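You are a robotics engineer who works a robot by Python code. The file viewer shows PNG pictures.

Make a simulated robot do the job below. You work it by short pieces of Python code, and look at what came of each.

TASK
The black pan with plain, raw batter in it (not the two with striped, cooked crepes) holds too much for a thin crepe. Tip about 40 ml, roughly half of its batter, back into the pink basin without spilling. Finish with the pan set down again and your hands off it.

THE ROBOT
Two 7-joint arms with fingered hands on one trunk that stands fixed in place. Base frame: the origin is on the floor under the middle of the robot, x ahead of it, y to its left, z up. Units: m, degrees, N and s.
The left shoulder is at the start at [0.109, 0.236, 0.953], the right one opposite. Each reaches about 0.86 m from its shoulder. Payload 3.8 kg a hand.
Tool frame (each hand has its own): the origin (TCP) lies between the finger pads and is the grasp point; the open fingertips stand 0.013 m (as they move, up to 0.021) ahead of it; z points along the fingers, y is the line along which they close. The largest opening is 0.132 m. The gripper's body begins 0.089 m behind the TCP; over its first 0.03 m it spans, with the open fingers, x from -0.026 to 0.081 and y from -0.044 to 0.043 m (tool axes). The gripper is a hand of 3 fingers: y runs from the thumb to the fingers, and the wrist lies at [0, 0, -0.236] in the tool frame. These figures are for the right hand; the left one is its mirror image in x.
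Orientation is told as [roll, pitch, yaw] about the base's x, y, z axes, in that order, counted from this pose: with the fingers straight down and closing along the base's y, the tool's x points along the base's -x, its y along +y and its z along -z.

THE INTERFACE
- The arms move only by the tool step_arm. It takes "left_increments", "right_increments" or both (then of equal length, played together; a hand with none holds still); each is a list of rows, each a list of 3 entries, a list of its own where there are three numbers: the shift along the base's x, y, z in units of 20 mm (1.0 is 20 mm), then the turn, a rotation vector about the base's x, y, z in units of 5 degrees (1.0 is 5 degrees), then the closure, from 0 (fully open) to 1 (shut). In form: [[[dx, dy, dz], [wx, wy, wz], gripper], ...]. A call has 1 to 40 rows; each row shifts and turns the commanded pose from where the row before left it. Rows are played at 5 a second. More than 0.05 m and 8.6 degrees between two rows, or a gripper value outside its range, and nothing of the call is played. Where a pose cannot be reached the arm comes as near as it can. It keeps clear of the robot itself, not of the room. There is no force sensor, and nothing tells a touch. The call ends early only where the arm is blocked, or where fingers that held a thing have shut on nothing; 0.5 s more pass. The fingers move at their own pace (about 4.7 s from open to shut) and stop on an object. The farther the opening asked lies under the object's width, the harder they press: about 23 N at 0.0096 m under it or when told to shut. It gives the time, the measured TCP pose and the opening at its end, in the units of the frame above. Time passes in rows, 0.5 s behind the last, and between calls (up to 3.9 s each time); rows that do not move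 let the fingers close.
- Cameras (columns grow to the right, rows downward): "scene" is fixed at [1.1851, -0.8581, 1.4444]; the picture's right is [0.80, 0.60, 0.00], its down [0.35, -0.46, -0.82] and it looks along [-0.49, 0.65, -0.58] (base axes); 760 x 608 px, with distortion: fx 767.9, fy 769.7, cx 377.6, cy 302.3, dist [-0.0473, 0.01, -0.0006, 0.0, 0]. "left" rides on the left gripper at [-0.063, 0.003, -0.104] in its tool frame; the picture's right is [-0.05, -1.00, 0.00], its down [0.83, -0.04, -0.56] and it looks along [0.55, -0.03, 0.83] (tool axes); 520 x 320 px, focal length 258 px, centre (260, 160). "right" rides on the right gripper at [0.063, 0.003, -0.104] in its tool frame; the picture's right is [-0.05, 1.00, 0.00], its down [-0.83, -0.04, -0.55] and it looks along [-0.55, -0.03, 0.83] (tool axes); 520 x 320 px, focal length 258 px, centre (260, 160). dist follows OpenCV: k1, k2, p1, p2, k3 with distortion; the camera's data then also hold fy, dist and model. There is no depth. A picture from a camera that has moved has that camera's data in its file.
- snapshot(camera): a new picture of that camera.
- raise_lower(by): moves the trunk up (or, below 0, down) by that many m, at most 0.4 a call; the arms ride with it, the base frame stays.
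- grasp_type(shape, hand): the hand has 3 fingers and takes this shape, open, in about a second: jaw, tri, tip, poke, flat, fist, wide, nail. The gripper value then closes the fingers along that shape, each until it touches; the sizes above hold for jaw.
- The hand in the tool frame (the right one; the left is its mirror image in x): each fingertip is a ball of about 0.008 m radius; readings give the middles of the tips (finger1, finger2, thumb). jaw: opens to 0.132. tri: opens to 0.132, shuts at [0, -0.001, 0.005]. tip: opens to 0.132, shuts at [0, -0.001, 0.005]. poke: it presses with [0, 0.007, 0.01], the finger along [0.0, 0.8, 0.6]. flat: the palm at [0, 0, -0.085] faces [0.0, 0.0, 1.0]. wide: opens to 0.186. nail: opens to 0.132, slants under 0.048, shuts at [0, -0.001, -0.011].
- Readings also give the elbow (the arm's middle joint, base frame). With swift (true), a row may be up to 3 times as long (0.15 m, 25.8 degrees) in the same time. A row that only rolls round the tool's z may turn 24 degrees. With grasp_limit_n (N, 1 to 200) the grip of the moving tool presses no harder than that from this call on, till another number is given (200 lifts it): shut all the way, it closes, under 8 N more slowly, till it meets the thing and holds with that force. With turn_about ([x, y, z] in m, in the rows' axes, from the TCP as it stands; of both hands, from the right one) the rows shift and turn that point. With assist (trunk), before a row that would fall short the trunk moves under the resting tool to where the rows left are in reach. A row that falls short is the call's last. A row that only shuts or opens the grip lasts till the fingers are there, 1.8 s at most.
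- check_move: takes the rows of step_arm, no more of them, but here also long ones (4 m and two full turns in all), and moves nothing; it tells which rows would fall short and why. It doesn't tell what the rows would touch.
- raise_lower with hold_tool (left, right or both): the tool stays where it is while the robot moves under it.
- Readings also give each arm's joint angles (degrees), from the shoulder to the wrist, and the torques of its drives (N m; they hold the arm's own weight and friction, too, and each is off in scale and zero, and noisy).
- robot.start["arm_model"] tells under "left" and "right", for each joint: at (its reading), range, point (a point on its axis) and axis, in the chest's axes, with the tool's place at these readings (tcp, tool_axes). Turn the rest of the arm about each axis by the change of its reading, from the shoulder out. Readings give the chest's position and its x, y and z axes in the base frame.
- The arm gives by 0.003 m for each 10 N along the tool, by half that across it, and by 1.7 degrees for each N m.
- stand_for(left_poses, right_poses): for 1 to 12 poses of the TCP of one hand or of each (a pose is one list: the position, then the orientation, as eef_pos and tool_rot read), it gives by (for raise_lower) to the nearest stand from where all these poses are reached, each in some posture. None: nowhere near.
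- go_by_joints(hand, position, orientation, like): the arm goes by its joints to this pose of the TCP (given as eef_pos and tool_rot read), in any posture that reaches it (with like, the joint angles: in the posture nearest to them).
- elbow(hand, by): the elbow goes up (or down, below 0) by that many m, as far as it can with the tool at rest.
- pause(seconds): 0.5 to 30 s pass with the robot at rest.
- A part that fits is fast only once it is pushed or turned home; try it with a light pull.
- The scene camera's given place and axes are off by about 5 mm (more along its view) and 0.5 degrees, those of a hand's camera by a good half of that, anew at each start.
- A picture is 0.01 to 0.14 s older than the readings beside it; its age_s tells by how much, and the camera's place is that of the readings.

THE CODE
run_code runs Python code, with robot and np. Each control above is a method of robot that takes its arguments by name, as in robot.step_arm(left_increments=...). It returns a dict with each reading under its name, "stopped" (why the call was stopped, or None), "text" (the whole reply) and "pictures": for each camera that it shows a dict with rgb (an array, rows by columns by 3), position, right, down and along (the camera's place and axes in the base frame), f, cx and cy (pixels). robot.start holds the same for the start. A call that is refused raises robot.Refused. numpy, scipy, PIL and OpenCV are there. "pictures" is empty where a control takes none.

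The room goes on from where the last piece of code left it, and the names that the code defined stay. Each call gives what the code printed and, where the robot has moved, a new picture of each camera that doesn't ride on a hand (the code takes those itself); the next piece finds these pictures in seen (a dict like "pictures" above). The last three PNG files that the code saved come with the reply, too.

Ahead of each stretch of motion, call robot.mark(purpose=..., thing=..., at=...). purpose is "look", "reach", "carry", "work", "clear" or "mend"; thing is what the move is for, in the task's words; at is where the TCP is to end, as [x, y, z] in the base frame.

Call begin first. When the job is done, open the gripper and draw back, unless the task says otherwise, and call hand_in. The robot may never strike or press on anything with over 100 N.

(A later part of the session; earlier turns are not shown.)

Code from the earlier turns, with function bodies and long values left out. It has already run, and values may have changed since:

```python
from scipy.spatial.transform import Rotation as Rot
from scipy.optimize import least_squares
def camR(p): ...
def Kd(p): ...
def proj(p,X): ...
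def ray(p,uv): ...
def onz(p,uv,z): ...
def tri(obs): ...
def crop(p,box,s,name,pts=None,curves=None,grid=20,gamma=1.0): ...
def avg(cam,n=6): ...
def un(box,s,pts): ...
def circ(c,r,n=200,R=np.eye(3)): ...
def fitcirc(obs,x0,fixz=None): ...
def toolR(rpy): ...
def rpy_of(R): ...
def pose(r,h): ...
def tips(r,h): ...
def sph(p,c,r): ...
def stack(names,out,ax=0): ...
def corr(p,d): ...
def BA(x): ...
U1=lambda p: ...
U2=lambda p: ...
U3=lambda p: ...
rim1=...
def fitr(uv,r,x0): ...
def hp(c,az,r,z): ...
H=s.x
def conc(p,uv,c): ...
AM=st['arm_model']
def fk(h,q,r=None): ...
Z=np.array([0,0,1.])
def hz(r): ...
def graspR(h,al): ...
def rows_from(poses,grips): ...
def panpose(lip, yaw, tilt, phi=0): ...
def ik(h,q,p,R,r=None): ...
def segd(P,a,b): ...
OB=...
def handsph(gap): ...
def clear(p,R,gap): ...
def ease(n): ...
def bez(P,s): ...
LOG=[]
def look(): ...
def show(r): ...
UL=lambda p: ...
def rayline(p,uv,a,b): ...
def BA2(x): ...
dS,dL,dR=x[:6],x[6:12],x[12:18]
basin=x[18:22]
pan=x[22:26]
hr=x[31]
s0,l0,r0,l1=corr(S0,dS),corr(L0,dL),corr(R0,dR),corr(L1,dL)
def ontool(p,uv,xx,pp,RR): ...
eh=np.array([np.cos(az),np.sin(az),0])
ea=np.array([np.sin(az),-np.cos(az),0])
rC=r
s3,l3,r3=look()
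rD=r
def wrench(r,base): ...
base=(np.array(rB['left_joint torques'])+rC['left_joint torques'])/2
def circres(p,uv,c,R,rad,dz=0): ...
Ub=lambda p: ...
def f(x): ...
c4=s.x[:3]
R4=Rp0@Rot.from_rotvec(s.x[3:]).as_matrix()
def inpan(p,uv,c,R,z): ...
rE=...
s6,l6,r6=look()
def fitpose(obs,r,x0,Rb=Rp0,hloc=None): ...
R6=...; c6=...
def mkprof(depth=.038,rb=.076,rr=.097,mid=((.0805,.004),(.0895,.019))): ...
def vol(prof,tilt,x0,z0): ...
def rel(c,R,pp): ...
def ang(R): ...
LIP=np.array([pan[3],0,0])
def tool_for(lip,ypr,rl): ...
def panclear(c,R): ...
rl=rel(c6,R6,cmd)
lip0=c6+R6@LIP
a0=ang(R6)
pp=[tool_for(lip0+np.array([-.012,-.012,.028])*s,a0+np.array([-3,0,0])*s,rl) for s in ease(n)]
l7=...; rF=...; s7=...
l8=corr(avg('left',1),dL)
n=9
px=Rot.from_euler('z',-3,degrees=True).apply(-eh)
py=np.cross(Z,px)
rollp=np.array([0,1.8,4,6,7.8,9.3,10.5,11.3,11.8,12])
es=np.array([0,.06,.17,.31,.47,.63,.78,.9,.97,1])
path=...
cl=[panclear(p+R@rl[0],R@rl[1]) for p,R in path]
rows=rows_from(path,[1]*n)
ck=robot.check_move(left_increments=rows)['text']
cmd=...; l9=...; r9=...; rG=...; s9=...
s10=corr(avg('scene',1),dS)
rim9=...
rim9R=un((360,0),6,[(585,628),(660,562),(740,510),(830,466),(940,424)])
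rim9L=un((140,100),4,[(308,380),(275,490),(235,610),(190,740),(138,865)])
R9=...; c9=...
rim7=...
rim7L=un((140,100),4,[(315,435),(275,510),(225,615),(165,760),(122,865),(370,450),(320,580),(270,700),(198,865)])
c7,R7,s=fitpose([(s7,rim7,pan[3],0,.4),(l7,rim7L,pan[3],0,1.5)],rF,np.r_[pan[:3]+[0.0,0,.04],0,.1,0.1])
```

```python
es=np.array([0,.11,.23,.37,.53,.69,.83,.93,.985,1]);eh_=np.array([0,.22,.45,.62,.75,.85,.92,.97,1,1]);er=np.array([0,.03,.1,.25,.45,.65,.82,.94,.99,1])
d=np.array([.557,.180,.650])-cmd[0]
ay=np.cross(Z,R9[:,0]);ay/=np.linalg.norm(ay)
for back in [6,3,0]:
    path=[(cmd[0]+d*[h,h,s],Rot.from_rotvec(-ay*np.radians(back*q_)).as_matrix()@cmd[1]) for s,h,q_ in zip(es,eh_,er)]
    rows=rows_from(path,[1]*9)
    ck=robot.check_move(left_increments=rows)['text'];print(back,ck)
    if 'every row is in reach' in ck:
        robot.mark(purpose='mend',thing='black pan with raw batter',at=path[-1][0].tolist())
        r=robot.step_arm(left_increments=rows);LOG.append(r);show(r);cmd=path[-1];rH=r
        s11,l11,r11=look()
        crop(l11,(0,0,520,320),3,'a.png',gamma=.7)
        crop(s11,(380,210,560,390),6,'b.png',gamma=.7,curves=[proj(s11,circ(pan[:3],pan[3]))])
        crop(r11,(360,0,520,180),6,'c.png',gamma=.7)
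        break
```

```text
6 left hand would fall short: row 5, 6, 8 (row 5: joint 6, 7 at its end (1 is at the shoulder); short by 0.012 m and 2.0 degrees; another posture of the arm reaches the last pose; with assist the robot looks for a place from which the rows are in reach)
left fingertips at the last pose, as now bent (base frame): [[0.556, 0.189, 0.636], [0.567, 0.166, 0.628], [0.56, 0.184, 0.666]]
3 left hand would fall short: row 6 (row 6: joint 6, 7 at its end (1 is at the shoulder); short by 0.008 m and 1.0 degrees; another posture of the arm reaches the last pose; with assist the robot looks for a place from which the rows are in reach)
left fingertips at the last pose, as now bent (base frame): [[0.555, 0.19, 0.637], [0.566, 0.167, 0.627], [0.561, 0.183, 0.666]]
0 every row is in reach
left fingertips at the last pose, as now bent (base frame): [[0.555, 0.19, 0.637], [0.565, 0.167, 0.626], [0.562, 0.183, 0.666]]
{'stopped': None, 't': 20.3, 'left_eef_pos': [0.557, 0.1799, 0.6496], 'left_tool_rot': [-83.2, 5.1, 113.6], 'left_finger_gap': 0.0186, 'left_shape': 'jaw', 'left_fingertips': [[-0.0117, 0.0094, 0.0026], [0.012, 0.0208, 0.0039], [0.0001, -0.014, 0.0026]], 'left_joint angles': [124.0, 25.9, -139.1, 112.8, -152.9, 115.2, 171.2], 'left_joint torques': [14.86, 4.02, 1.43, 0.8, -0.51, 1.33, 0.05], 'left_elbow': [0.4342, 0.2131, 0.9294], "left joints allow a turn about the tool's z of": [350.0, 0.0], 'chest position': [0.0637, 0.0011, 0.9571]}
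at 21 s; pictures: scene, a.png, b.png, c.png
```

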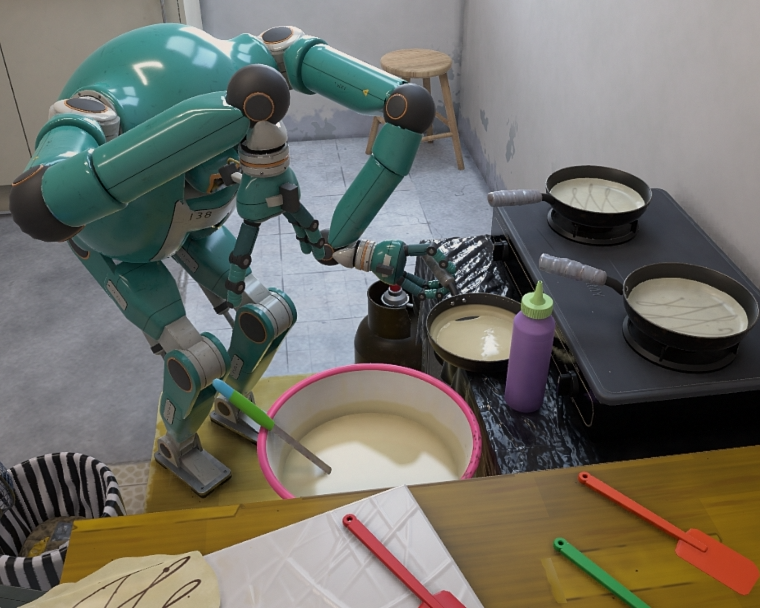

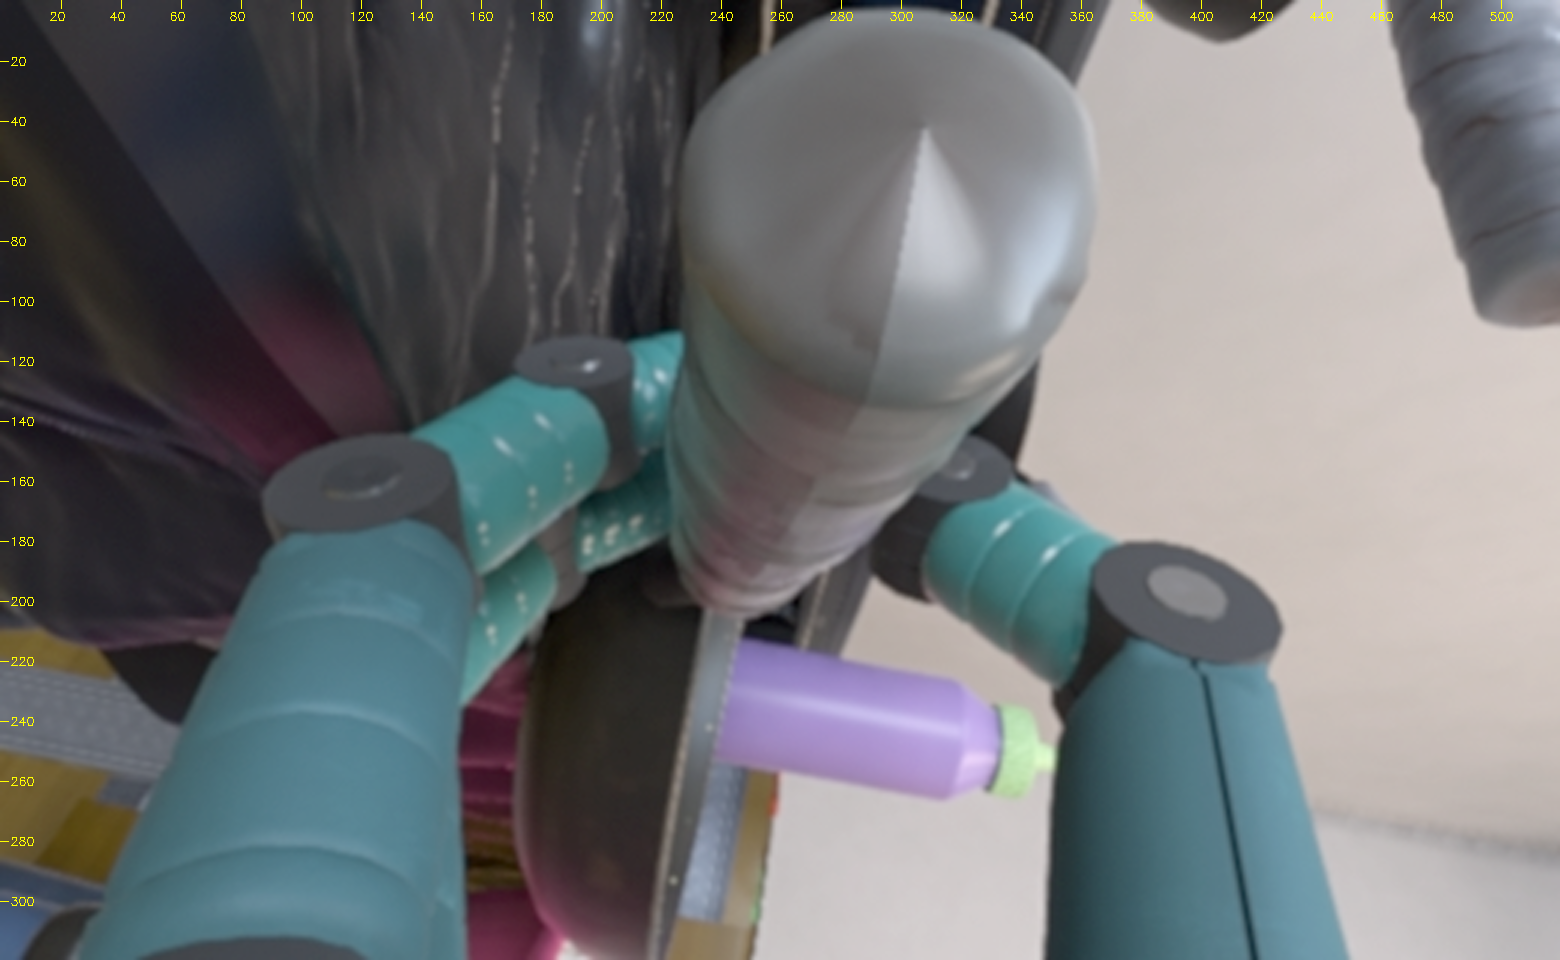

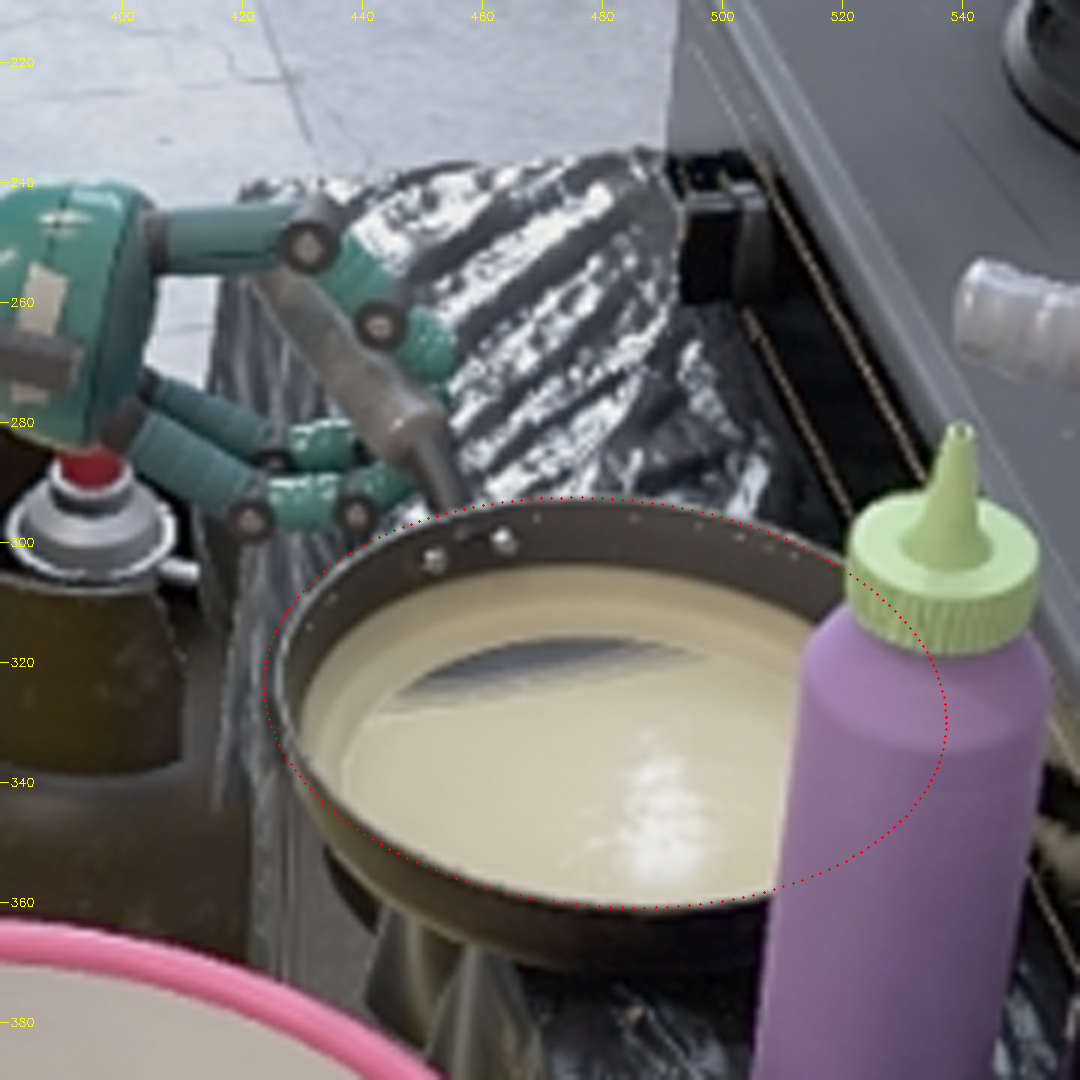

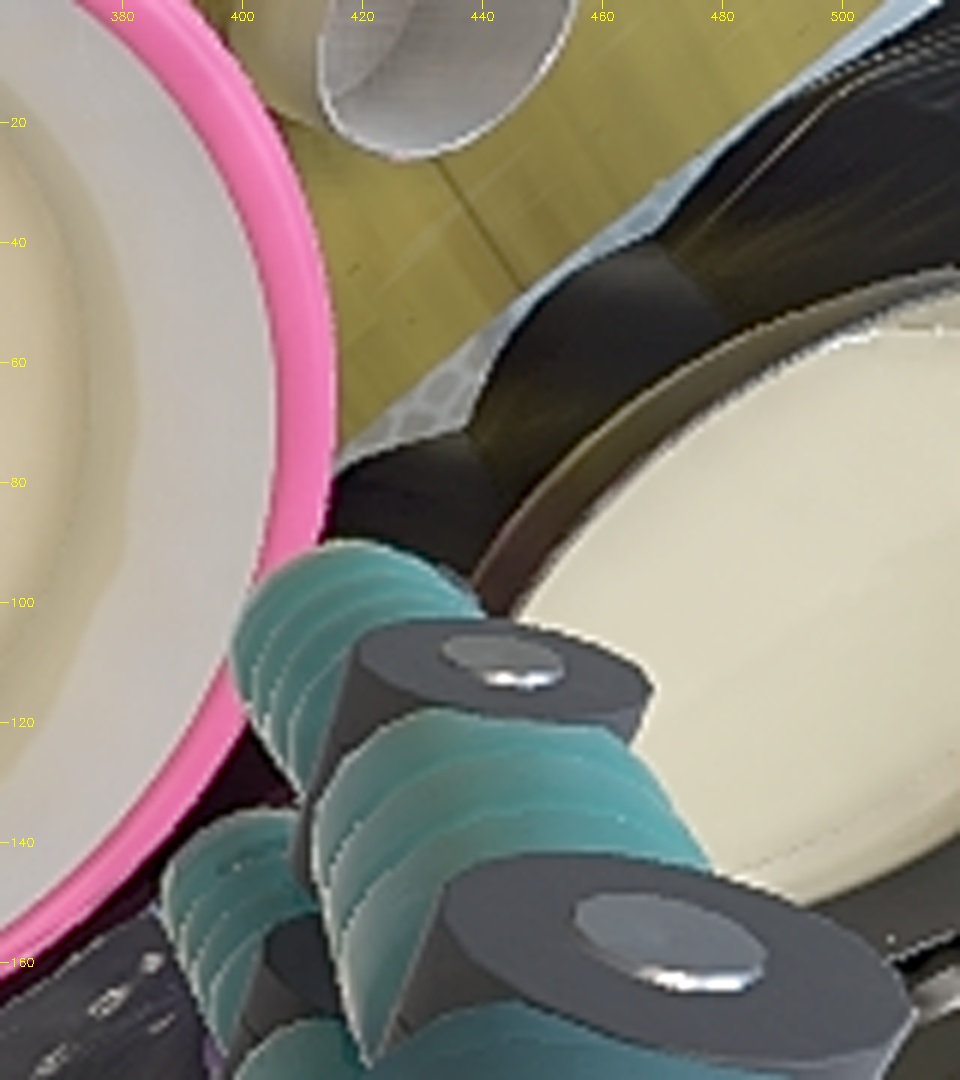

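```python
s12,l12,r12=look()
rim11=Ub([(277,690),(295,612),(360,550),(450,512),(550,499),(650,503),(740,523),(820,558),(295,765),(360,830),(450,877),(550,901),(650,908),(750,897)])
rim11R=un((360,0),6,[(515,615),(580,525),(670,440),(770,370),(860,321),(940,292)])
rim11L=UL([(702,620),(690,700),(672,800),(657,900),(741,625),(715,750),(688,860),(668,945)])
hedge11=UL([(686,160),(677,300),(668,430),(673,560),(1040,335),(960,445),(870,530),(790,595)])
hedge11S=Ub([(262,305),(320,385),(372,445),(318,285),(385,365),(435,412)])
def f(x):
    c=x[:3];A,B=hp(c,x[3],H[0],H[1]),hp(c,x[3],H[2],H[3])
    return np.r_[circres(s11,rim11,c,np.eye(3),pan[3])/.4,circres(r11,rim11R,c,np.eye(3),pan[3])/.8,circres(l11,rim11L,c,np.eye(3),pan[3])/2,(rayline(l11,hedge11,A,B)-hr)/.001,(rayline(s11,hedge11S,A,B)-hr)/.0015]
s=least_squares(f,np.r_[pan[:3],np.radians(145)]);cB=s.x[:3];azB=s.x[3];print(cB,np.degrees(azB),s.fun.round(1))
pt,Rt=pose(rH,'left');print('handle in tool',Rt.T@(hp(cB,azB,H[0],H[1])-pt),Rt.T@(hp(cB,azB,H[2],H[3])-pt))
def RB(azim,beta,top='fingers'):
    z=np.array([np.cos(np.radians(azim))*np.cos(np.radians(beta)),np.sin(np.radians(azim))*np.cos(np.radians(beta)),-np.sin(np.radians(beta))])
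    x=np.cross(Z,z);x/=np.linalg.norm(x)
    if top!='fingers':x=-x
    return np.c_[x,np.cross(z,x),z]
rng=np.array(AM['left']['range']);rs=np.random.RandomState(0)
def sols(p,R,n=60):
    out=[]
    for i in range(n):
        q,e,pts=ik('left',rs.uniform(rng[:,0],rng[:,1]),p,R,rH)
        if e<5e-4: out.append(np.r_[q.round(),pts[3].round(2)])
    out=np.array(out);return out[np.lexsort((out[:,2],np.sign(out[:,5])))] if len(out) else out
print(sols(hp(cB,np.radians(156),.145,.007),RB(-24,0)))
print(sols(np.array([.56,-.035,.77]),RB(-55,33)))
```

```text
[0.6803 0.0895 0.6407] 149.21177223221554 [ 2.4  0.3 -0.7 -1.1 -0.   0.3  0.9  2.1 -0.9 -0.9 -0.8  0.3  0.8  1.1  0.9  0.3  0.3  0.2 -0.2  0.1 -1.3 -0.6 -0.5 -0.2  0.6  0.8  1.2  1.  -3.3 -2.8 -1.9
 -2.3 -0.3  0.6 -0.5 -3.7 -1.3 -1.2 -2.5 -5.3 -4.2 -1.8]
handle in tool [-0.0534 -0.0039 -0.0575] [0.0284 0.0055 0.0035]
[[ 114.     50.   -145.    116.    -48.    -97.    148.      0.41    0.36    0.91]
 [ 113.     51.   -145.    116.    -48.    -97.    148.      0.4     0.37    0.91]
 [ 110.     54.   -140.    116.    -51.    -93.    145.      0.39    0.39    0.9 ]
 [ 105.     59.   -132.    116.    -54.    -88.    141.      0.38    0.41    0.89]
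 [  95.     64.   -119.    117.    -59.    -80.    135.      0.35    0.44    0.87]
 [  40.     58.    -46.    116.    -69.    -38.    112.      0.17    0.48    0.74]
 [  32.     49.    -33.    116.    -68.    -27.    104.      0.13    0.46    0.7 ]
 [  28.     42.    -26.    115.    -65.    -19.     96.      0.11    0.44    0.68]
 [  22.     25.    -11.    115.      3.     -6.     16.      0.06    0.37    0.64]
 [  22.     23.     -9.    115.     23.     -7.     -6.      0.05    0.35    0.64]
 [  25.    -15.     20.    115.     68.    -43.    -77.      0.05    0.16    0.63]
 [  28.    -21.     26.    116.     67.    -49.    -81.      0.06    0.13    0.64]
 [  29.    -22.     28.    116.     66.    -51.    -82.      0.06    0.12    0.64]
 [  30.    -23.     29.    116.     66.    -51.    -83.      0.06    0.12    0.65]
 [  30.    -23.     29.    116.     66.    -51.    -83.      0.06    0.12    0.65]
 [  30.    -23.     29.    116.     66.    -51.    -83.      0.06    0.12    0.65]
 [ 115.     49.   -147.    116.    133.     99.    -31.      0.41    0.36    0.91]
 [  41.     58.    -47.    116.    111.     39.    -68.      0.18    0.48    0.74]
 [  26.     39.    -22.    115.    118.     16.    -90.      0.09    0.42    0.67]
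 [  23.     28.    -13.    115.    163.      7.   -143.      0.06    0.38    0.65]
 [  23.     27.    -13.    115.    164.      7.   -144.      0.06    0.38    0.65]
 [  21.     18.     -6.    115.   -132.     10.    146.      0.05    0.33    0.63]
 [  21.     18.     -6.    115.   -131.     10.    144.      0.05    0.33    0.63]
 [  21.      1.      6.    115.   -112.     26.    114.      0.03    0.24    0.62]]
[[ 159.     47.   -142.    120.    -27.    -27.    152.      0.38    0.29    1.14]
 [ 150.     55.   -130.    120.     -8.    -23.    125.      0.39    0.34    1.1 ]
 [ 144.     59.   -122.    121.      3.    -23.    109.      0.39    0.36    1.08]
 [ 143.     59.   -120.    121.      6.    -23.    105.      0.39    0.36    1.07]
 [ 133.     63.   -108.    121.     22.    -25.     84.      0.39    0.39    1.03]
 [ 124.     64.    -96.    121.     32.    -29.     69.      0.39    0.4     1.  ]
 [ 123.     64.    -95.    121.     33.    -29.     68.      0.39    0.4     1.  ]
 [ 101.     62.    -67.    121.     46.    -41.     43.      0.37    0.42    0.91]
 [  84.     52.    -45.    120.     49.    -54.     27.      0.36    0.4     0.82]
 [  76.     43.    -33.    120.     48.    -64.     17.      0.34    0.37    0.77]
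 [  73.     38.    -28.    120.     47.    -68.     12.      0.33    0.36    0.74]
 [  65.     16.    -10.    119.     38.    -85.     -7.      0.29    0.26    0.68]
 [  64.     -8.      5.    119.     24.    -99.    -28.      0.25    0.14    0.67]
 [  68.    -23.     18.    119.     13.   -104.    -44.      0.23    0.07    0.7 ]
 [  68.    -23.     18.    119.     13.   -104.    -44.      0.23    0.07    0.7 ]
 [ 137.     62.   -113.    121.   -164.     24.    -88.      0.39    0.38    1.05]
 [ 130.     63.   -104.    121.   -155.     26.   -101.      0.39    0.39    1.02]
 [ 124.     64.    -96.    121.   -148.     29.   -111.      0.39    0.4     1.  ]
 [ 122.     64.    -94.    121.   -146.     30.   -114.      0.39    0.41    0.99]
 [  73.     38.    -28.    120.   -133.     68.   -168.      0.33    0.36    0.74]
 [  70.     33.    -23.    119.   -135.     72.   -172.      0.32    0.34    0.73]
 [  65.     14.     -9.    119.   -142.     86.    172.      0.29    0.25    0.68]
 [  64.     -0.      0.    119.   -151.     95.    159.      0.26    0.18    0.67]]
at 21 s; pictures: none, as the robot has not moved
```

```python
pC,RC=pose(rC,'left')
print('thumb',ontool(s3,Ub([(265,250)]),0,pC,RC),ontool(s3,Ub([(421,243),(480,314)]),.012,pC,RC))
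print('finger2',ontool(s3,Ub([(198,430)]),.012,pC,RC),ontool(s3,Ub([(316,513),(425,497)]),.022,pC,RC))
for nm,a,b in [('thumb PIP',(421,243),(1208,598)),('thumb DIP',(480,314),(972,460))]:
    for w in [.011,.013,.015]: print(nm,w,ontool(s3,Ub([a]),w,pC,RC),ontool(l3,UL([b]),-w,pC,RC))
for nm,a,b in [('f PIP',(316,513),(305,487)),('f DIP',(425,497),(517,358))]:
    for w in [.019,.021,.023]: print(nm,w,ontool(s3,Ub([a]),w,pC,RC),ontool(l3,UL([b]),-w,pC,RC))
# azimuth from the rivets
def rivaz(p,uv,c):
    X=onz(p,uv,c[2]-.011).mean(0)-c[:3];return np.degrees(np.arctan2(X[1],X[0])),np.hypot(*X[:2])
cB2,_=fitr(rim11,pan[3],cB)
c0s=least_squares(lambda x:circres(s0,rim1,np.r_[x,pan[2]],np.eye(3),pan[3]),pan[:2]).x
cBs=least_squares(lambda x:circres(s11,rim11,np.r_[x,pan[2]],np.eye(3),pan[3]),pan[:2]).x
print(c0s,cBs,rivaz(s0,U1([(421,585),(533,579)]),np.r_[c0s,pan[2]]),rivaz(s11,Ub([(434,560),(504,541)]),np.r_[cBs,pan[2]]))
print('end tip',tri([(l11,UL([(926,130)])[0]),(s11,Ub([(268,262)])[0])]))
piv=cB+[.017,-.011,0]
for yw in [0,-5,-10,-15]:
  for pit in [0,5]:
    n=5
    path=[(piv+Rot.from_euler('z',7*s,degrees=True).apply(cmd[0]-piv),(Rot.from_euler('z',yw*s,degrees=True)*Rot.from_rotvec(-cmd[1][:,0]*np.radians(pit*s))).as_matrix()@cmd[1]) for s in ease(n)]
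    q=rH['left_joint angles']
    for p,R in path:q,e,pts=ik('left',q,p,R,rH)
    print(yw,pit,path[-1][0],path[-1][1][:,2],q.round(),round(e,4),robot.check_move(left_increments=rows_from(path,[1]*n))['text'].split('\n')[0][:130])
```

```text
thumb [[ 0.     -0.0281 -0.0848]] [[ 0.012  -0.0484 -0.0434]
 [ 0.012  -0.0292 -0.0159]]
finger2 [[ 0.012   0.0318 -0.0872]] [[ 0.022   0.0464 -0.044 ]
 [ 0.022   0.0326 -0.0122]]
thumb PIP 0.011 [[ 0.011  -0.0479 -0.043 ]] [[-0.011  -0.0436 -0.0469]]
thumb PIP 0.013 [[ 0.013  -0.0489 -0.0438]] [[-0.013  -0.0418 -0.0492]]
thumb PIP 0.015 [[ 0.015  -0.05   -0.0447]] [[-0.015  -0.04   -0.0516]]
thumb DIP 0.011 [[ 0.011  -0.0286 -0.0155]] [[-0.011  -0.0248 -0.0219]]
thumb DIP 0.013 [[ 0.013  -0.0297 -0.0164]] [[-0.013  -0.0237 -0.0253]]
thumb DIP 0.015 [[ 0.015  -0.0308 -0.0173]] [[-0.015  -0.0227 -0.0286]]
f PIP 0.019 [[ 0.019   0.0482 -0.0427]] [[-0.019   0.0447 -0.0453]]
f PIP 0.021 [[ 0.021   0.047  -0.0436]] [[-0.021   0.0427 -0.0481]]
f PIP 0.023 [[ 0.023   0.0458 -0.0444]] [[-0.023   0.0406 -0.051 ]]
f DIP 0.019 [[ 0.019   0.0344 -0.0108]] [[-0.019   0.0336 -0.0148]]
f DIP 0.021 [[ 0.021   0.0332 -0.0118]] [[-0.021   0.0321 -0.0191]]
f DIP 0.023 [[ 0.023   0.032  -0.0127]] [[-0.023   0.0306 -0.0234]]
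[0.6773 0.0916] [0.6786 0.0918] (np.float64(135.23712150724074), np.float64(0.09338153864488101)) (np.float64(147.90265289200087), np.float64(0.0926680450137035))
end tip (array([0.4804, 0.2066, 0.6563]), [array([-10.2,   4.6]), array([ 0.1, -0.9])])
0 0 [0.5457 0.1621 0.65  ] [ 0.913   0.3895 -0.1212] [ 125.   22. -139.  113. -149.  115.  172.] 0.01 left hand would fall short: row 5 (row 5: joint 6, 7 at its end (1 is at the shoulder); short by 0.004 m and 0.0 degrees; another 
0 5 [0.5457 0.1621 0.65  ] [ 0.9027  0.3772 -0.207 ] [ 126.   26. -136.  116. -150.  113.  170.] 0.0 every row is in reach
-5 0 [0.5457 0.1621 0.65  ] [ 0.9435  0.3085 -0.1212] [ 125.   23. -141.  116. -155.  115.  172.] 0.0077 every row is in reach
-5 5 [0.5457 0.1621 0.65  ] [ 0.9322  0.297  -0.207 ] [ 127.   26. -140.  119. -155.  112.  171.] 0.0 every row is in reach
-10 0 [0.5457 0.1621 0.65  ] [ 0.9668  0.2251 -0.1212] [ 125.   25. -144.  118. -161.  115.  172.] 0.0041 every row is in reach
-10 5 [0.5457 0.1621 0.65  ] [ 0.9545  0.2147 -0.207 ] [ 128.   26. -143.  121. -160.  110.  172.] 0.0001 every row is in reach
-15 0 [0.5457 0.1621 0.65  ] [ 0.9827  0.14   -0.1212] [ 126.   25. -147.  120. -164.  115.  172.] 0.0129 every row is in reach
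-15 5 [0.5457 0.1621 0.65  ] [ 0.9696  0.1307 -0.207 ] [ 129.   27. -147.  123. -164.  109.  172.] 0.0081 every row is in reach
at 21 s; pictures: scene
```

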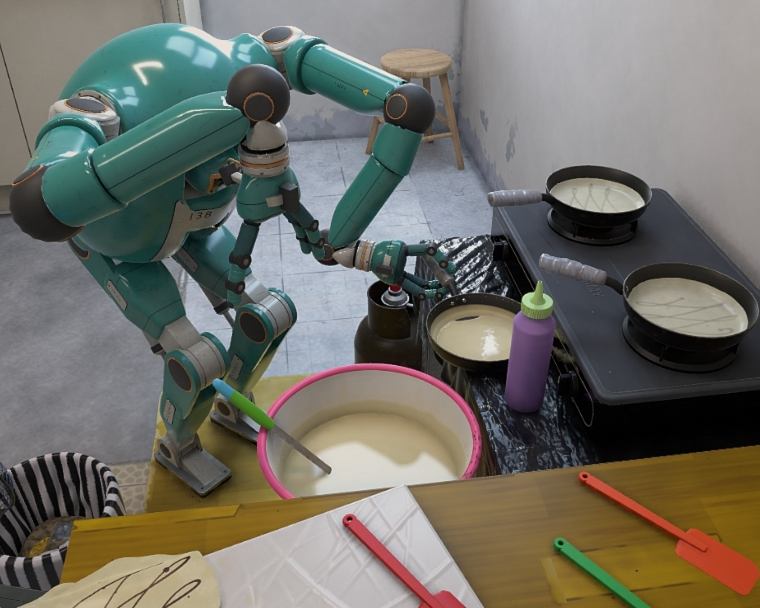

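```python
n=6
path=[cmd]+[(piv+Rot.from_euler('z',7*s,degrees=True).apply(cmd[0]-piv),(Rot.from_rotvec(-cmd[1][:,0]*np.radians(5*s))).as_matrix()@cmd[1]) for s in ease(n)]
robot.mark(purpose='mend',thing='black pan with raw batter',at=path[-1][0].tolist())
r=robot.step_arm(left_increments=rows_from(path,[1]*(n+1)),grasp_limit_n=5);LOG.append(r);show(r);cmd=path[-1];rI=r
s13,l13,r13=look()
crop(l13,(0,0,520,320),3,'a.png',gamma=.7)
crop(s13,(380,210,560,390),6,'b.png',gamma=.7,curves=[proj(s13,circ(pan[:3],pan[3]))])
```

```text
{'stopped': None, 't': 22.9, 'left_eef_pos': [0.5452, 0.1621, 0.6497], 'left_tool_rot': [-78.1, 4.7, 113.9], 'left_finger_gap': 0.0173, 'left_shape': 'jaw', 'left_fingertips': [[-0.0114, 0.0126, 0.0034], [0.012, 0.0197, 0.0057], [0.0006, -0.0164, 0.0042]], 'left_joint angles': [125.4, 26.2, -135.5, 115.8, -150.2, 113.5, 169.2], 'left_joint torques': [15.05, 3.72, 2.09, 1.01, -0.34, 1.69, 0.02], 'left_elbow': [0.436, 0.2114, 0.9412], "left joints allow a turn about the tool's z of": [350.0, 0.0], 'chest position': [0.0639, 0.0011, 0.957]}
at 23 s; pictures: scene, a.png, b.png
```

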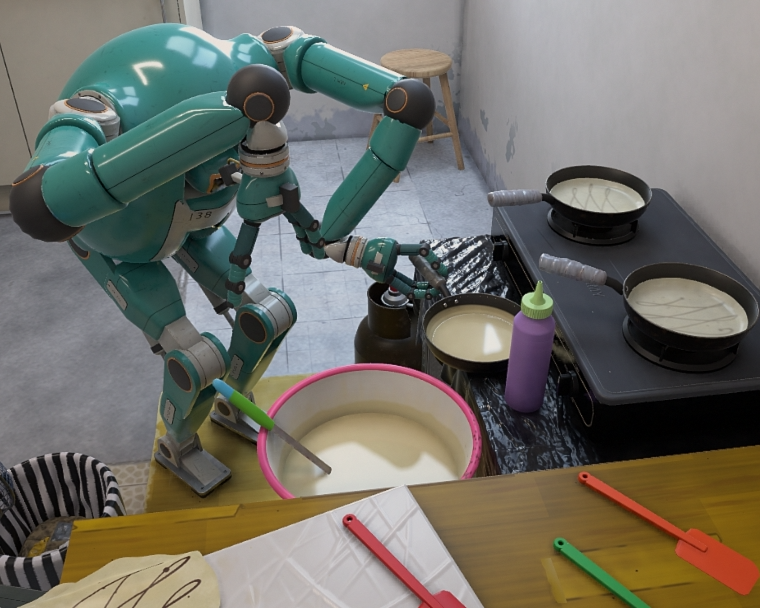

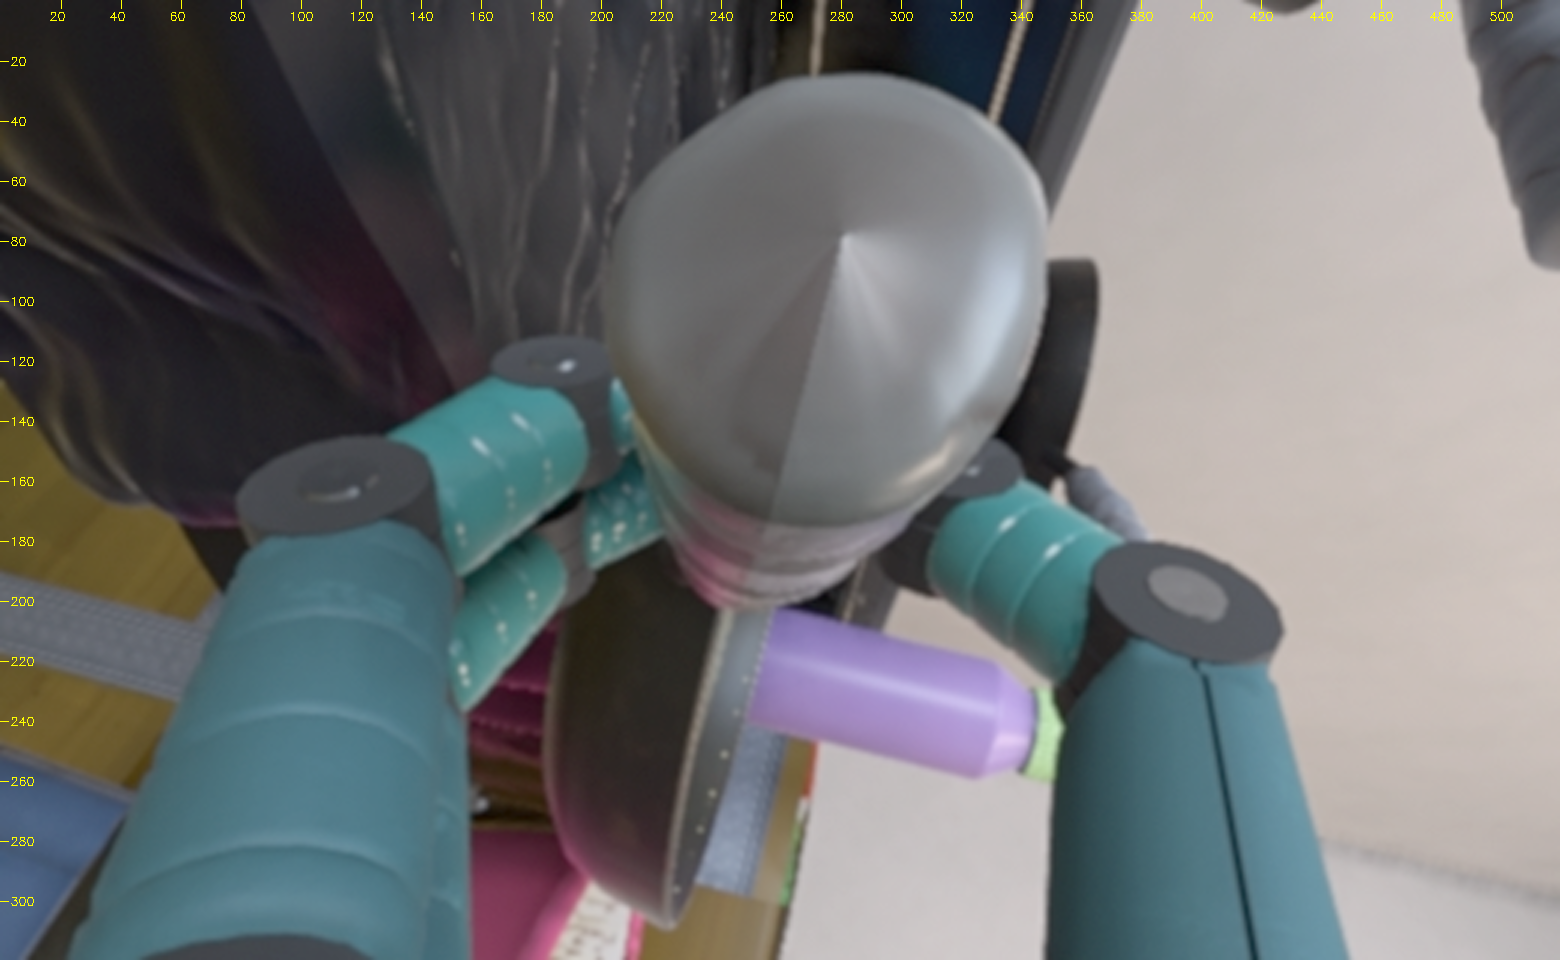

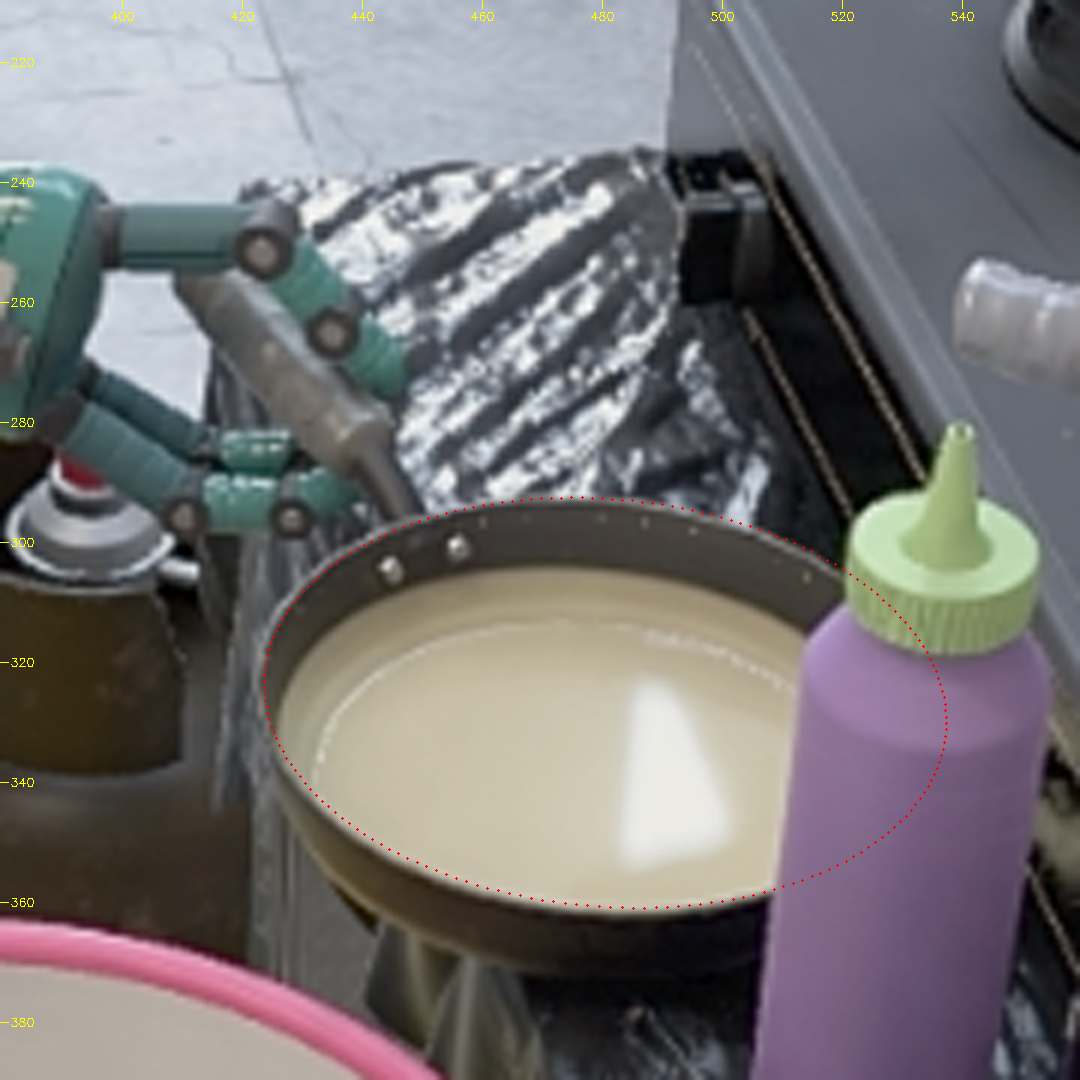

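```python
rim13=Ub([(258,690),(277,617),(340,556),(430,517),(530,502),(630,504),(730,526),(810,562),(278,770),(345,835),(440,883),(540,905),(650,911),(750,897)])
cC=np.r_[least_squares(lambda x:circres(s13,rim13,np.r_[x,pan[2]],np.eye(3),pan[3]),pan[:2]).x-c0s+pan[:2],pan[2]]
azC=np.radians(rivaz(s13,Ub([(392,569),(458,546)]),cC)[0]);print(cC,np.degrees(azC),(cC-pan[:3])@ea)
pt,Rt=pose(rI,'left');A,B=hp(cC,azC,H[0],H[1]),hp(cC,azC,H[2],H[3]);print(A,B,Rt.T@(A-pt),Rt.T@(B-pt),proj(l13,A)*3)
v=ray(l13,UL([(845,238)]))[0]
for dd in [.04,.045,.05]:
    X=l13['position']+v*dd-cC;print(dd,np.hypot(*X[:2]),np.degrees(np.arctan2(X[1],X[0])),X[2])
OB['h1']=(A+(B-A)*.08,B,.014);OB['bottle']=([.812,.009,.6],[.812,.009,.8],.033);OB['gas']=([.28,.39,0],[.28,.39,.33],.13)
def handsph(gap):
    h=gap/2+.008;S=[]
    for x,s,e in [(-.012,1,0),(.012,1,0),(0,-1,.0015)]:
        K=np.array([(x,s*h,.005,.008+e/2),(x,s*(.0175+.79*h),-.014,.0095+e),(x,s*(.037+.48*h),-.045,.0105+e),(x,s*.03,-.088,.0105+e)])
        for a,b in zip(K[:-1],K[1:]): S+=[a+(b-a)*t for t in (0,1/3,2/3)]
    S+=[(0,.017,-.115,.029),(0,-.017,-.115,.029),(0,0,-.14,.035),(-.066,0,-.108,.02),(.04,0,-.13,.02),(0,0,-.17,.035),(0,0,-.2,.04),(0,0,-.236,.042)]
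    return np.array(S)
def clear(p,R,gap,pts=None,pc=None):
    S=handsph(gap);W=p+S[:,:3]@R.T;rad=S[:,3]
    if pts is not None:
        W=np.r_[W,[pts[3]+(pts[5]-pts[3])*t for t in np.linspace(0,.9,6)]];rad=np.r_[rad,np.linspace(.06,.043,6)]
    d={k:float((segd(W,a,b)-r-rad).min()) for k,(a,b,r) in OB.items()}
    u=(W-pan[:3])@eh;w=(W-pan[:3])@ea
    d['table']=float((np.linalg.norm(np.maximum(0,np.c_[u-.365,-.037-w,W[:,2]-.599]),axis=1)-rad).min())
    d['stove']=float((np.linalg.norm(np.maximum(0,np.c_[u-.42,.08-w,W[:,2]-.72]),axis=1)-rad).min())
    d['basin']=float((np.linalg.norm(np.maximum(0,np.c_[np.linalg.norm(W[:,:2]-basin[:2],axis=1)-.172,W[:,2]-.605]),axis=1)-rad).min())
    d['pan']=float((np.linalg.norm(np.maximum(0,np.c_[np.linalg.norm(W[:,:2]-cC[:2],axis=1)-.1,W[:,2]-.64]),axis=1)-rad).min())
    d['rhand']=float(min((segd(W,[.564,-.196,.89],[.564,-.25,.99])-.03-rad).min(),(segd(W,[.55,-.27,1.0],[.564,-.27,1.13])-.07-rad).min()))
    return {k:round(v,3) for k,v in d.items()}
def mins(L): return {k:min(d[k] for d in L) for k in L[0]}
azim=np.degrees(azC)-180
RgB=RB(azim,1.5);GB=hp(cC,azC,.155,.010);preB=GB-RgB[:,2]*.11+[0,0,.008]
q0=np.array(rI['left_joint angles'])
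q0,e,_=ik('left',q0,*cmd,rI)
Rb=Rot.from_rotvec(-cmd[1][:,0]*np.radians(14)).as_matrix()@cmd[1];pb=cmd[0]+[-.04,-.04,.004]
qb,e,pts=ik('left',q0,pb,Rb,rI);print(qb.round(),e,clear(pb,Rb,.05,pts))
qp,e,pts=ik('left',[80,70,-105,120,-62,-75,130],preB,RgB,rI);print(qp.round(),e,pts[3],clear(preB,RgB,.045,pts))
qg,e,pts=ik('left',qp,GB,RgB,rI);print(qg.round(),e,pts[3],clear(GB,RgB,.045,pts))
```

```text
[0.6747 0.0874 0.6385] 152.95144235045416 -0.00409870123709739
[0.4706 0.1916 0.6533] [0.5615 0.1452 0.6441] [-0.0567  0.0035 -0.0567] [0.0215 0.0055 0.0094] [[762.0969  63.6055]]
0.04 0.2296586723016687 155.43186598566473 0.021532061732396746
0.045 0.2254717559592912 154.75243404241658 0.02109812228367014
0.05 0.22131774239874383 154.04739468509996 0.020664182834943534
[ 129.   28. -126.  125. -142.  108.  166.] 0.00016340881160866155 {'h3': 0.146, 'h2': 0.246, 'h1': 0.023, 'bottle': 0.273, 'ladle': 0.322, 'gas': 0.301, 'table': 0.065, 'stove': 0.153, 'basin': 0.167, 'pan': 0.063, 'rhand': 0.283}
[  76.   81. -112.  130.  -79.  -76.  132.] 9.673671958145227e-07 [0.2524 0.5205 0.8819] {'h3': 0.161, 'h2': 0.327, 'h1': 0.024, 'bottle': 0.376, 'ladle': 0.46, 'gas': 0.176, 'table': 0.048, 'stove': 0.146, 'basin': 0.284, 'pan': 0.152, 'rhand': 0.419}
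[  84.   71. -105.  119.  -65.  -68.  133.] 1.746883168519203e-06 [0.3045 0.4802 0.8617] {'h3': 0.116, 'h2': 0.231, 'h1': 0.006, 'bottle': 0.266, 'ladle': 0.387, 'gas': 0.179, 'table': 0.011, 'stove': 0.097, 'basin': 0.198, 'pan': 0.042, 'rhand': 0.364}
at 23 s; pictures: none, as the robot has not moved
```

```python
azC=np.radians(154);azim=-26
A,B=hp(cC,azC,.226,.019),hp(cC,azC,.126,.0075);OB['h1']=(A+(B-A)*.08,B,.014)
RgB=RB(azim,2);GB=hp(cC,azC,.152,.0105);preB=GB-RgB[:,2]*.105+[0,0,.008]
from scipy.optimize import minimize
def tcpath(qs):
    return [fk('left',q,rI) for q in qs]
best=[]
for seed in [[80,70,-105,120,-62,-75,130],[105,60,-135,125,-60,-95,145],[50,70,-65,120,-75,-50,120]]:
    qp,e,pts=ik('left',seed,preB,RgB,rI)
    F=tcpath([qb+(qp-qb)*s for s in np.linspace(0,1,9)])
    print(qp.round(),pts[3]);print(np.array([np.r_[f[0],f[1][:,2],f[2][5]] for f in F]).round(3));print(mins([clear(f[0],f[1],.045,f[2]) for f in F]))
```

```text
[  76.   80. -111.  131.  -76.  -76.  130.] [0.2579 0.5165 0.8774]
[[ 0.506  0.122  0.654  0.838  0.328 -0.437  0.308  0.045  0.757]
 [ 0.425  0.14   0.549  0.484  0.295 -0.824  0.311  0.07   0.743]
 [ 0.321  0.125  0.494  0.042  0.116 -0.992  0.311  0.098  0.728]
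 [ 0.236  0.081  0.493 -0.304 -0.2   -0.931  0.308  0.129  0.713]
 [ 0.204  0.027  0.531 -0.411 -0.569 -0.712  0.301  0.162  0.699]
 [ 0.233 -0.008  0.581 -0.237 -0.862 -0.448  0.289  0.196  0.687]
 [ 0.307  0.005  0.622  0.143 -0.962 -0.234  0.273  0.232  0.677]
 [ 0.39   0.077  0.645  0.577 -0.81  -0.107  0.254  0.268  0.671]
 [ 0.444  0.2    0.661  0.898 -0.438 -0.035  0.232  0.304  0.669]]
{'h3': 0.14, 'h2': 0.248, 'h1': 0.018, 'bottle': 0.274, 'ladle': 0.316, 'gas': 0.164, 'table': 0.05, 'stove': 0.102, 'basin': 0.167, 'pan': 0.063, 'rhand': 0.283}
[ 103.   67. -146.  130.  -69.  -98.  136.] [0.3455 0.4531 0.9017]
[[ 0.506  0.122  0.654  0.838  0.328 -0.437  0.308  0.045  0.757]
 [ 0.431  0.149  0.55   0.494  0.312 -0.811  0.314  0.076  0.742]
 [ 0.326  0.149  0.494  0.045  0.175 -0.984  0.315  0.108  0.726]
 [ 0.235  0.115  0.49  -0.327 -0.113 -0.938  0.312  0.141  0.712]
 [ 0.196  0.06   0.523 -0.461 -0.488 -0.741  0.304  0.175  0.698]
 [ 0.222  0.016  0.569 -0.296 -0.815 -0.498  0.292  0.209  0.687]
 [ 0.299  0.017  0.609  0.1   -0.951 -0.293  0.276  0.242  0.678]
 [ 0.388  0.081  0.636  0.56  -0.814 -0.152  0.255  0.274  0.672]
 [ 0.444  0.2    0.661  0.898 -0.438 -0.035  0.232  0.304  0.669]]
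{'h3': 0.143, 'h2': 0.248, 'h1': 0.018, 'bottle': 0.274, 'ladle': 0.322, 'gas': 0.147, 'table': 0.05, 'stove': 0.114, 'basin': 0.167, 'pan': 0.063, 'rhand': 0.283}
[ 39.  79. -66. 131. -79. -57. 125.] [0.1676 0.5408 0.8395]
[[ 0.506  0.122  0.654  0.838  0.328 -0.437  0.308  0.045  0.757]
 [ 0.408  0.118  0.542  0.453  0.259 -0.853  0.301  0.056  0.744]
 [ 0.297  0.081  0.494 -0.004  0.024 -1.     0.298  0.075  0.73 ]
 [ 0.22   0.024  0.506 -0.324 -0.325 -0.889  0.296  0.101  0.716]
 [ 0.203 -0.027  0.552 -0.376 -0.681 -0.628  0.292  0.134  0.7  ]
 [ 0.246 -0.045  0.602 -0.159 -0.922 -0.353  0.284  0.173  0.686]
 [ 0.323 -0.011  0.637  0.223 -0.962 -0.16   0.271  0.216  0.674]
 [ 0.399  0.075  0.652  0.619 -0.783 -0.068  0.253  0.26   0.668]
 [ 0.444  0.2    0.661  0.898 -0.438 -0.035  0.232  0.304  0.669]]
{'h3': 0.13, 'h2': 0.248, 'h1': 0.018, 'bottle': 0.274, 'ladle': 0.297, 'gas': 0.181, 'table': 0.05, 'stove': 0.074, 'basin': 0.167, 'pan': 0.063, 'rhand': 0.283}
at 23 s; pictures: none, as the robot has not moved
```

```python
qp,e,pts=ik('left',[80,70,-105,120,-62,-75,130],preB,RgB,rI)
ss=np.linspace(0,1,13)
def jp(x,s): return bez([qb,x[:7],x[7:14],x[14:]],s)
def cost(x):
    Q=np.array([jp(x,s) for s in ss]);F=tcpath(Q);Pp=np.array([f[0] for f in F]);E=np.array([f[2][3] for f in F])
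    o=[np.diff(Pp,axis=0).ravel()*1.0,np.diff(Q,axis=0).ravel()*.0022,np.diff(E,axis=0).ravel()*.5]
    o+=[(Pp[-1]-preB)*20,Rot.from_matrix(F[-1][1]@RgB.T).as_rotvec()*5]
    o+=[(np.maximum(0,Q-rng[:,1]+5)+np.maximum(0,rng[:,0]+5-Q))[1:].ravel()*.02]
    for f,s in zip(F[1:-1],ss[1:-1]):
        c=clear(f[0],f[1],.05,f[2]);o.append(np.maximum(0,.04-np.array(list(c.values())))*5)
    o.append(np.maximum(0,.36-Pp[:,0])*3)
    return np.concatenate(o)
res=[]
for mid in [[150,50,-125,120,-110,0,150],[40,40,-40,120,-110,0,150]]:
    mid=np.array(mid);s=least_squares(cost,np.r_[(qb+2*mid)/3,(qp+2*mid)/3,qp],diff_step=1e-2,x_scale=30,max_nfev=25);res.append(s.x)
    Q=np.array([jp(s.x,t) for t in ss]);F=tcpath(Q);print(s.cost)
    print(np.array([np.r_[f[0],f[1][:,2],f[2][3],q.round()] for f,q in zip(F,Q)]).round(2));print(mins([clear(f[0],f[1],.045,f[2]) for f in F]))
```

```text
0.020498071763176147
[[   0.51    0.12    0.65    0.84    0.33   -0.44    0.43    0.21    0.97  129.     28.   -126.    125.   -142.    108.    166.  ]
 [   0.51    0.09    0.64    0.74    0.2    -0.64    0.43    0.23    1.    134.     32.   -123.    125.   -139.     91.    163.  ]
 [   0.49    0.06    0.63    0.59    0.06   -0.8     0.43    0.25    1.02  136.     37.   -121.    125.   -134.     74.    160.  ]
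 [   0.47    0.04    0.62    0.41   -0.09   -0.91    0.42    0.28    1.03  137.     42.   -120.    125.   -130.     58.    157.  ]
 [   0.44    0.03    0.61    0.22   -0.25   -0.94    0.42    0.31    1.03  135.     48.   -120.    125.   -124.     42.    154.  ]
 [   0.42    0.01    0.61    0.07   -0.44   -0.89    0.41    0.35    1.02  132.     54.   -120.    124.   -119.     27.    151.  ]
 [   0.4     0.01    0.62   -0.02   -0.63   -0.78    0.4     0.38    1.    127.     60.   -121.    124.   -113.     12.    148.  ]
 [   0.4     0.01    0.63   -0.01   -0.79   -0.61    0.38    0.42    0.98  121.     66.   -121.    124.   -107.     -3.    145.  ]
 [   0.41    0.02    0.64    0.1    -0.9    -0.43    0.36    0.45    0.95  113.     71.   -121.    124.   -101.    -17.    142.  ]
 [   0.42    0.05    0.65    0.29   -0.92   -0.27    0.33    0.47    0.93  105.     75.   -120.    125.    -95.    -32.    139.  ]
 [   0.44    0.09    0.66    0.52   -0.84   -0.15    0.3     0.49    0.91   95.     78.   -118.    126.    -88.    -46.    136.  ]
 [   0.44    0.14    0.66    0.73   -0.68   -0.07    0.28    0.51    0.9    85.     80.   -114.    128.    -82.    -61.    133.  ]
 [   0.44    0.2     0.66    0.9    -0.44   -0.03    0.25    0.52    0.88   74.     80.   -109.    131.    -76.    -75.    129.  ]]
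{'h3': 0.141, 'h2': 0.246, 'h1': 0.018, 'bottle': 0.257, 'ladle': 0.271, 'gas': 0.181, 'table': 0.051, 'stove': 0.11, 'basin': 0.12, 'pan': 0.045, 'rhand': 0.236}
0.01935277604366719
[[   0.51    0.12    0.65    0.84    0.33   -0.44    0.43    0.21    0.97  129.     28.   -126.    125.   -142.    108.    166.  ]
 [   0.45    0.1     0.63    0.59    0.23   -0.77    0.43    0.28    0.97  125.     39.   -111.    131.   -133.     95.    163.  ]
 [   0.42    0.08    0.63    0.38    0.04   -0.93    0.42    0.34    0.96  121.     50.   -101.    135.   -126.     82.    159.  ]
 [   0.4     0.07    0.64    0.23   -0.15   -0.96    0.4     0.39    0.96  117.     60.    -95.    137.   -121.     69.    156.  ]
 [   0.4     0.07    0.65    0.15   -0.33   -0.93    0.37    0.44    0.96  112.     69.    -92.    138.   -118.     57.    153.  ]
 [   0.4     0.08    0.65    0.12   -0.47   -0.87    0.33    0.47    0.96  107.     77.    -91.    138.   -115.     44.    150.  ]
 [   0.4     0.09    0.65    0.12   -0.59   -0.8     0.3     0.5     0.96  102.     84.    -92.    137.   -113.     30.    147.  ]
 [   0.4     0.11    0.64    0.16   -0.69   -0.7     0.27    0.52    0.96   96.     89.    -93.    135.   -111.     17.    143.  ]
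 [   0.4     0.12    0.64    0.23   -0.78   -0.59    0.25    0.53    0.95   90.     92.    -95.    133.   -108.      2.    140.  ]
 [   0.4     0.14    0.64    0.34   -0.83   -0.45    0.24    0.54    0.95   83.     93.    -97.    132.   -104.    -14.    137.  ]
 [   0.41    0.15    0.65    0.5    -0.82   -0.29    0.23    0.54    0.93   76.     92.    -97.    130.    -98.    -30.    134.  ]
 [   0.43    0.17    0.66    0.7    -0.71   -0.13    0.23    0.54    0.9    69.     88.    -96.    130.    -89.    -49.    131.  ]
 [   0.44    0.2     0.66    0.9    -0.44   -0.04    0.22    0.53    0.86   61.     82.    -92.    131.    -77.    -68.    128.  ]]
{'h3': 0.148, 'h2': 0.248, 'h1': 0.018, 'bottle': 0.274, 'ladle': 0.322, 'gas': 0.181, 'table': 0.05, 'stove': 0.121, 'basin': 0.167, 'pan': 0.063, 'rhand': 0.271}
at 23 s; pictures: none, as the robot has not moved
```

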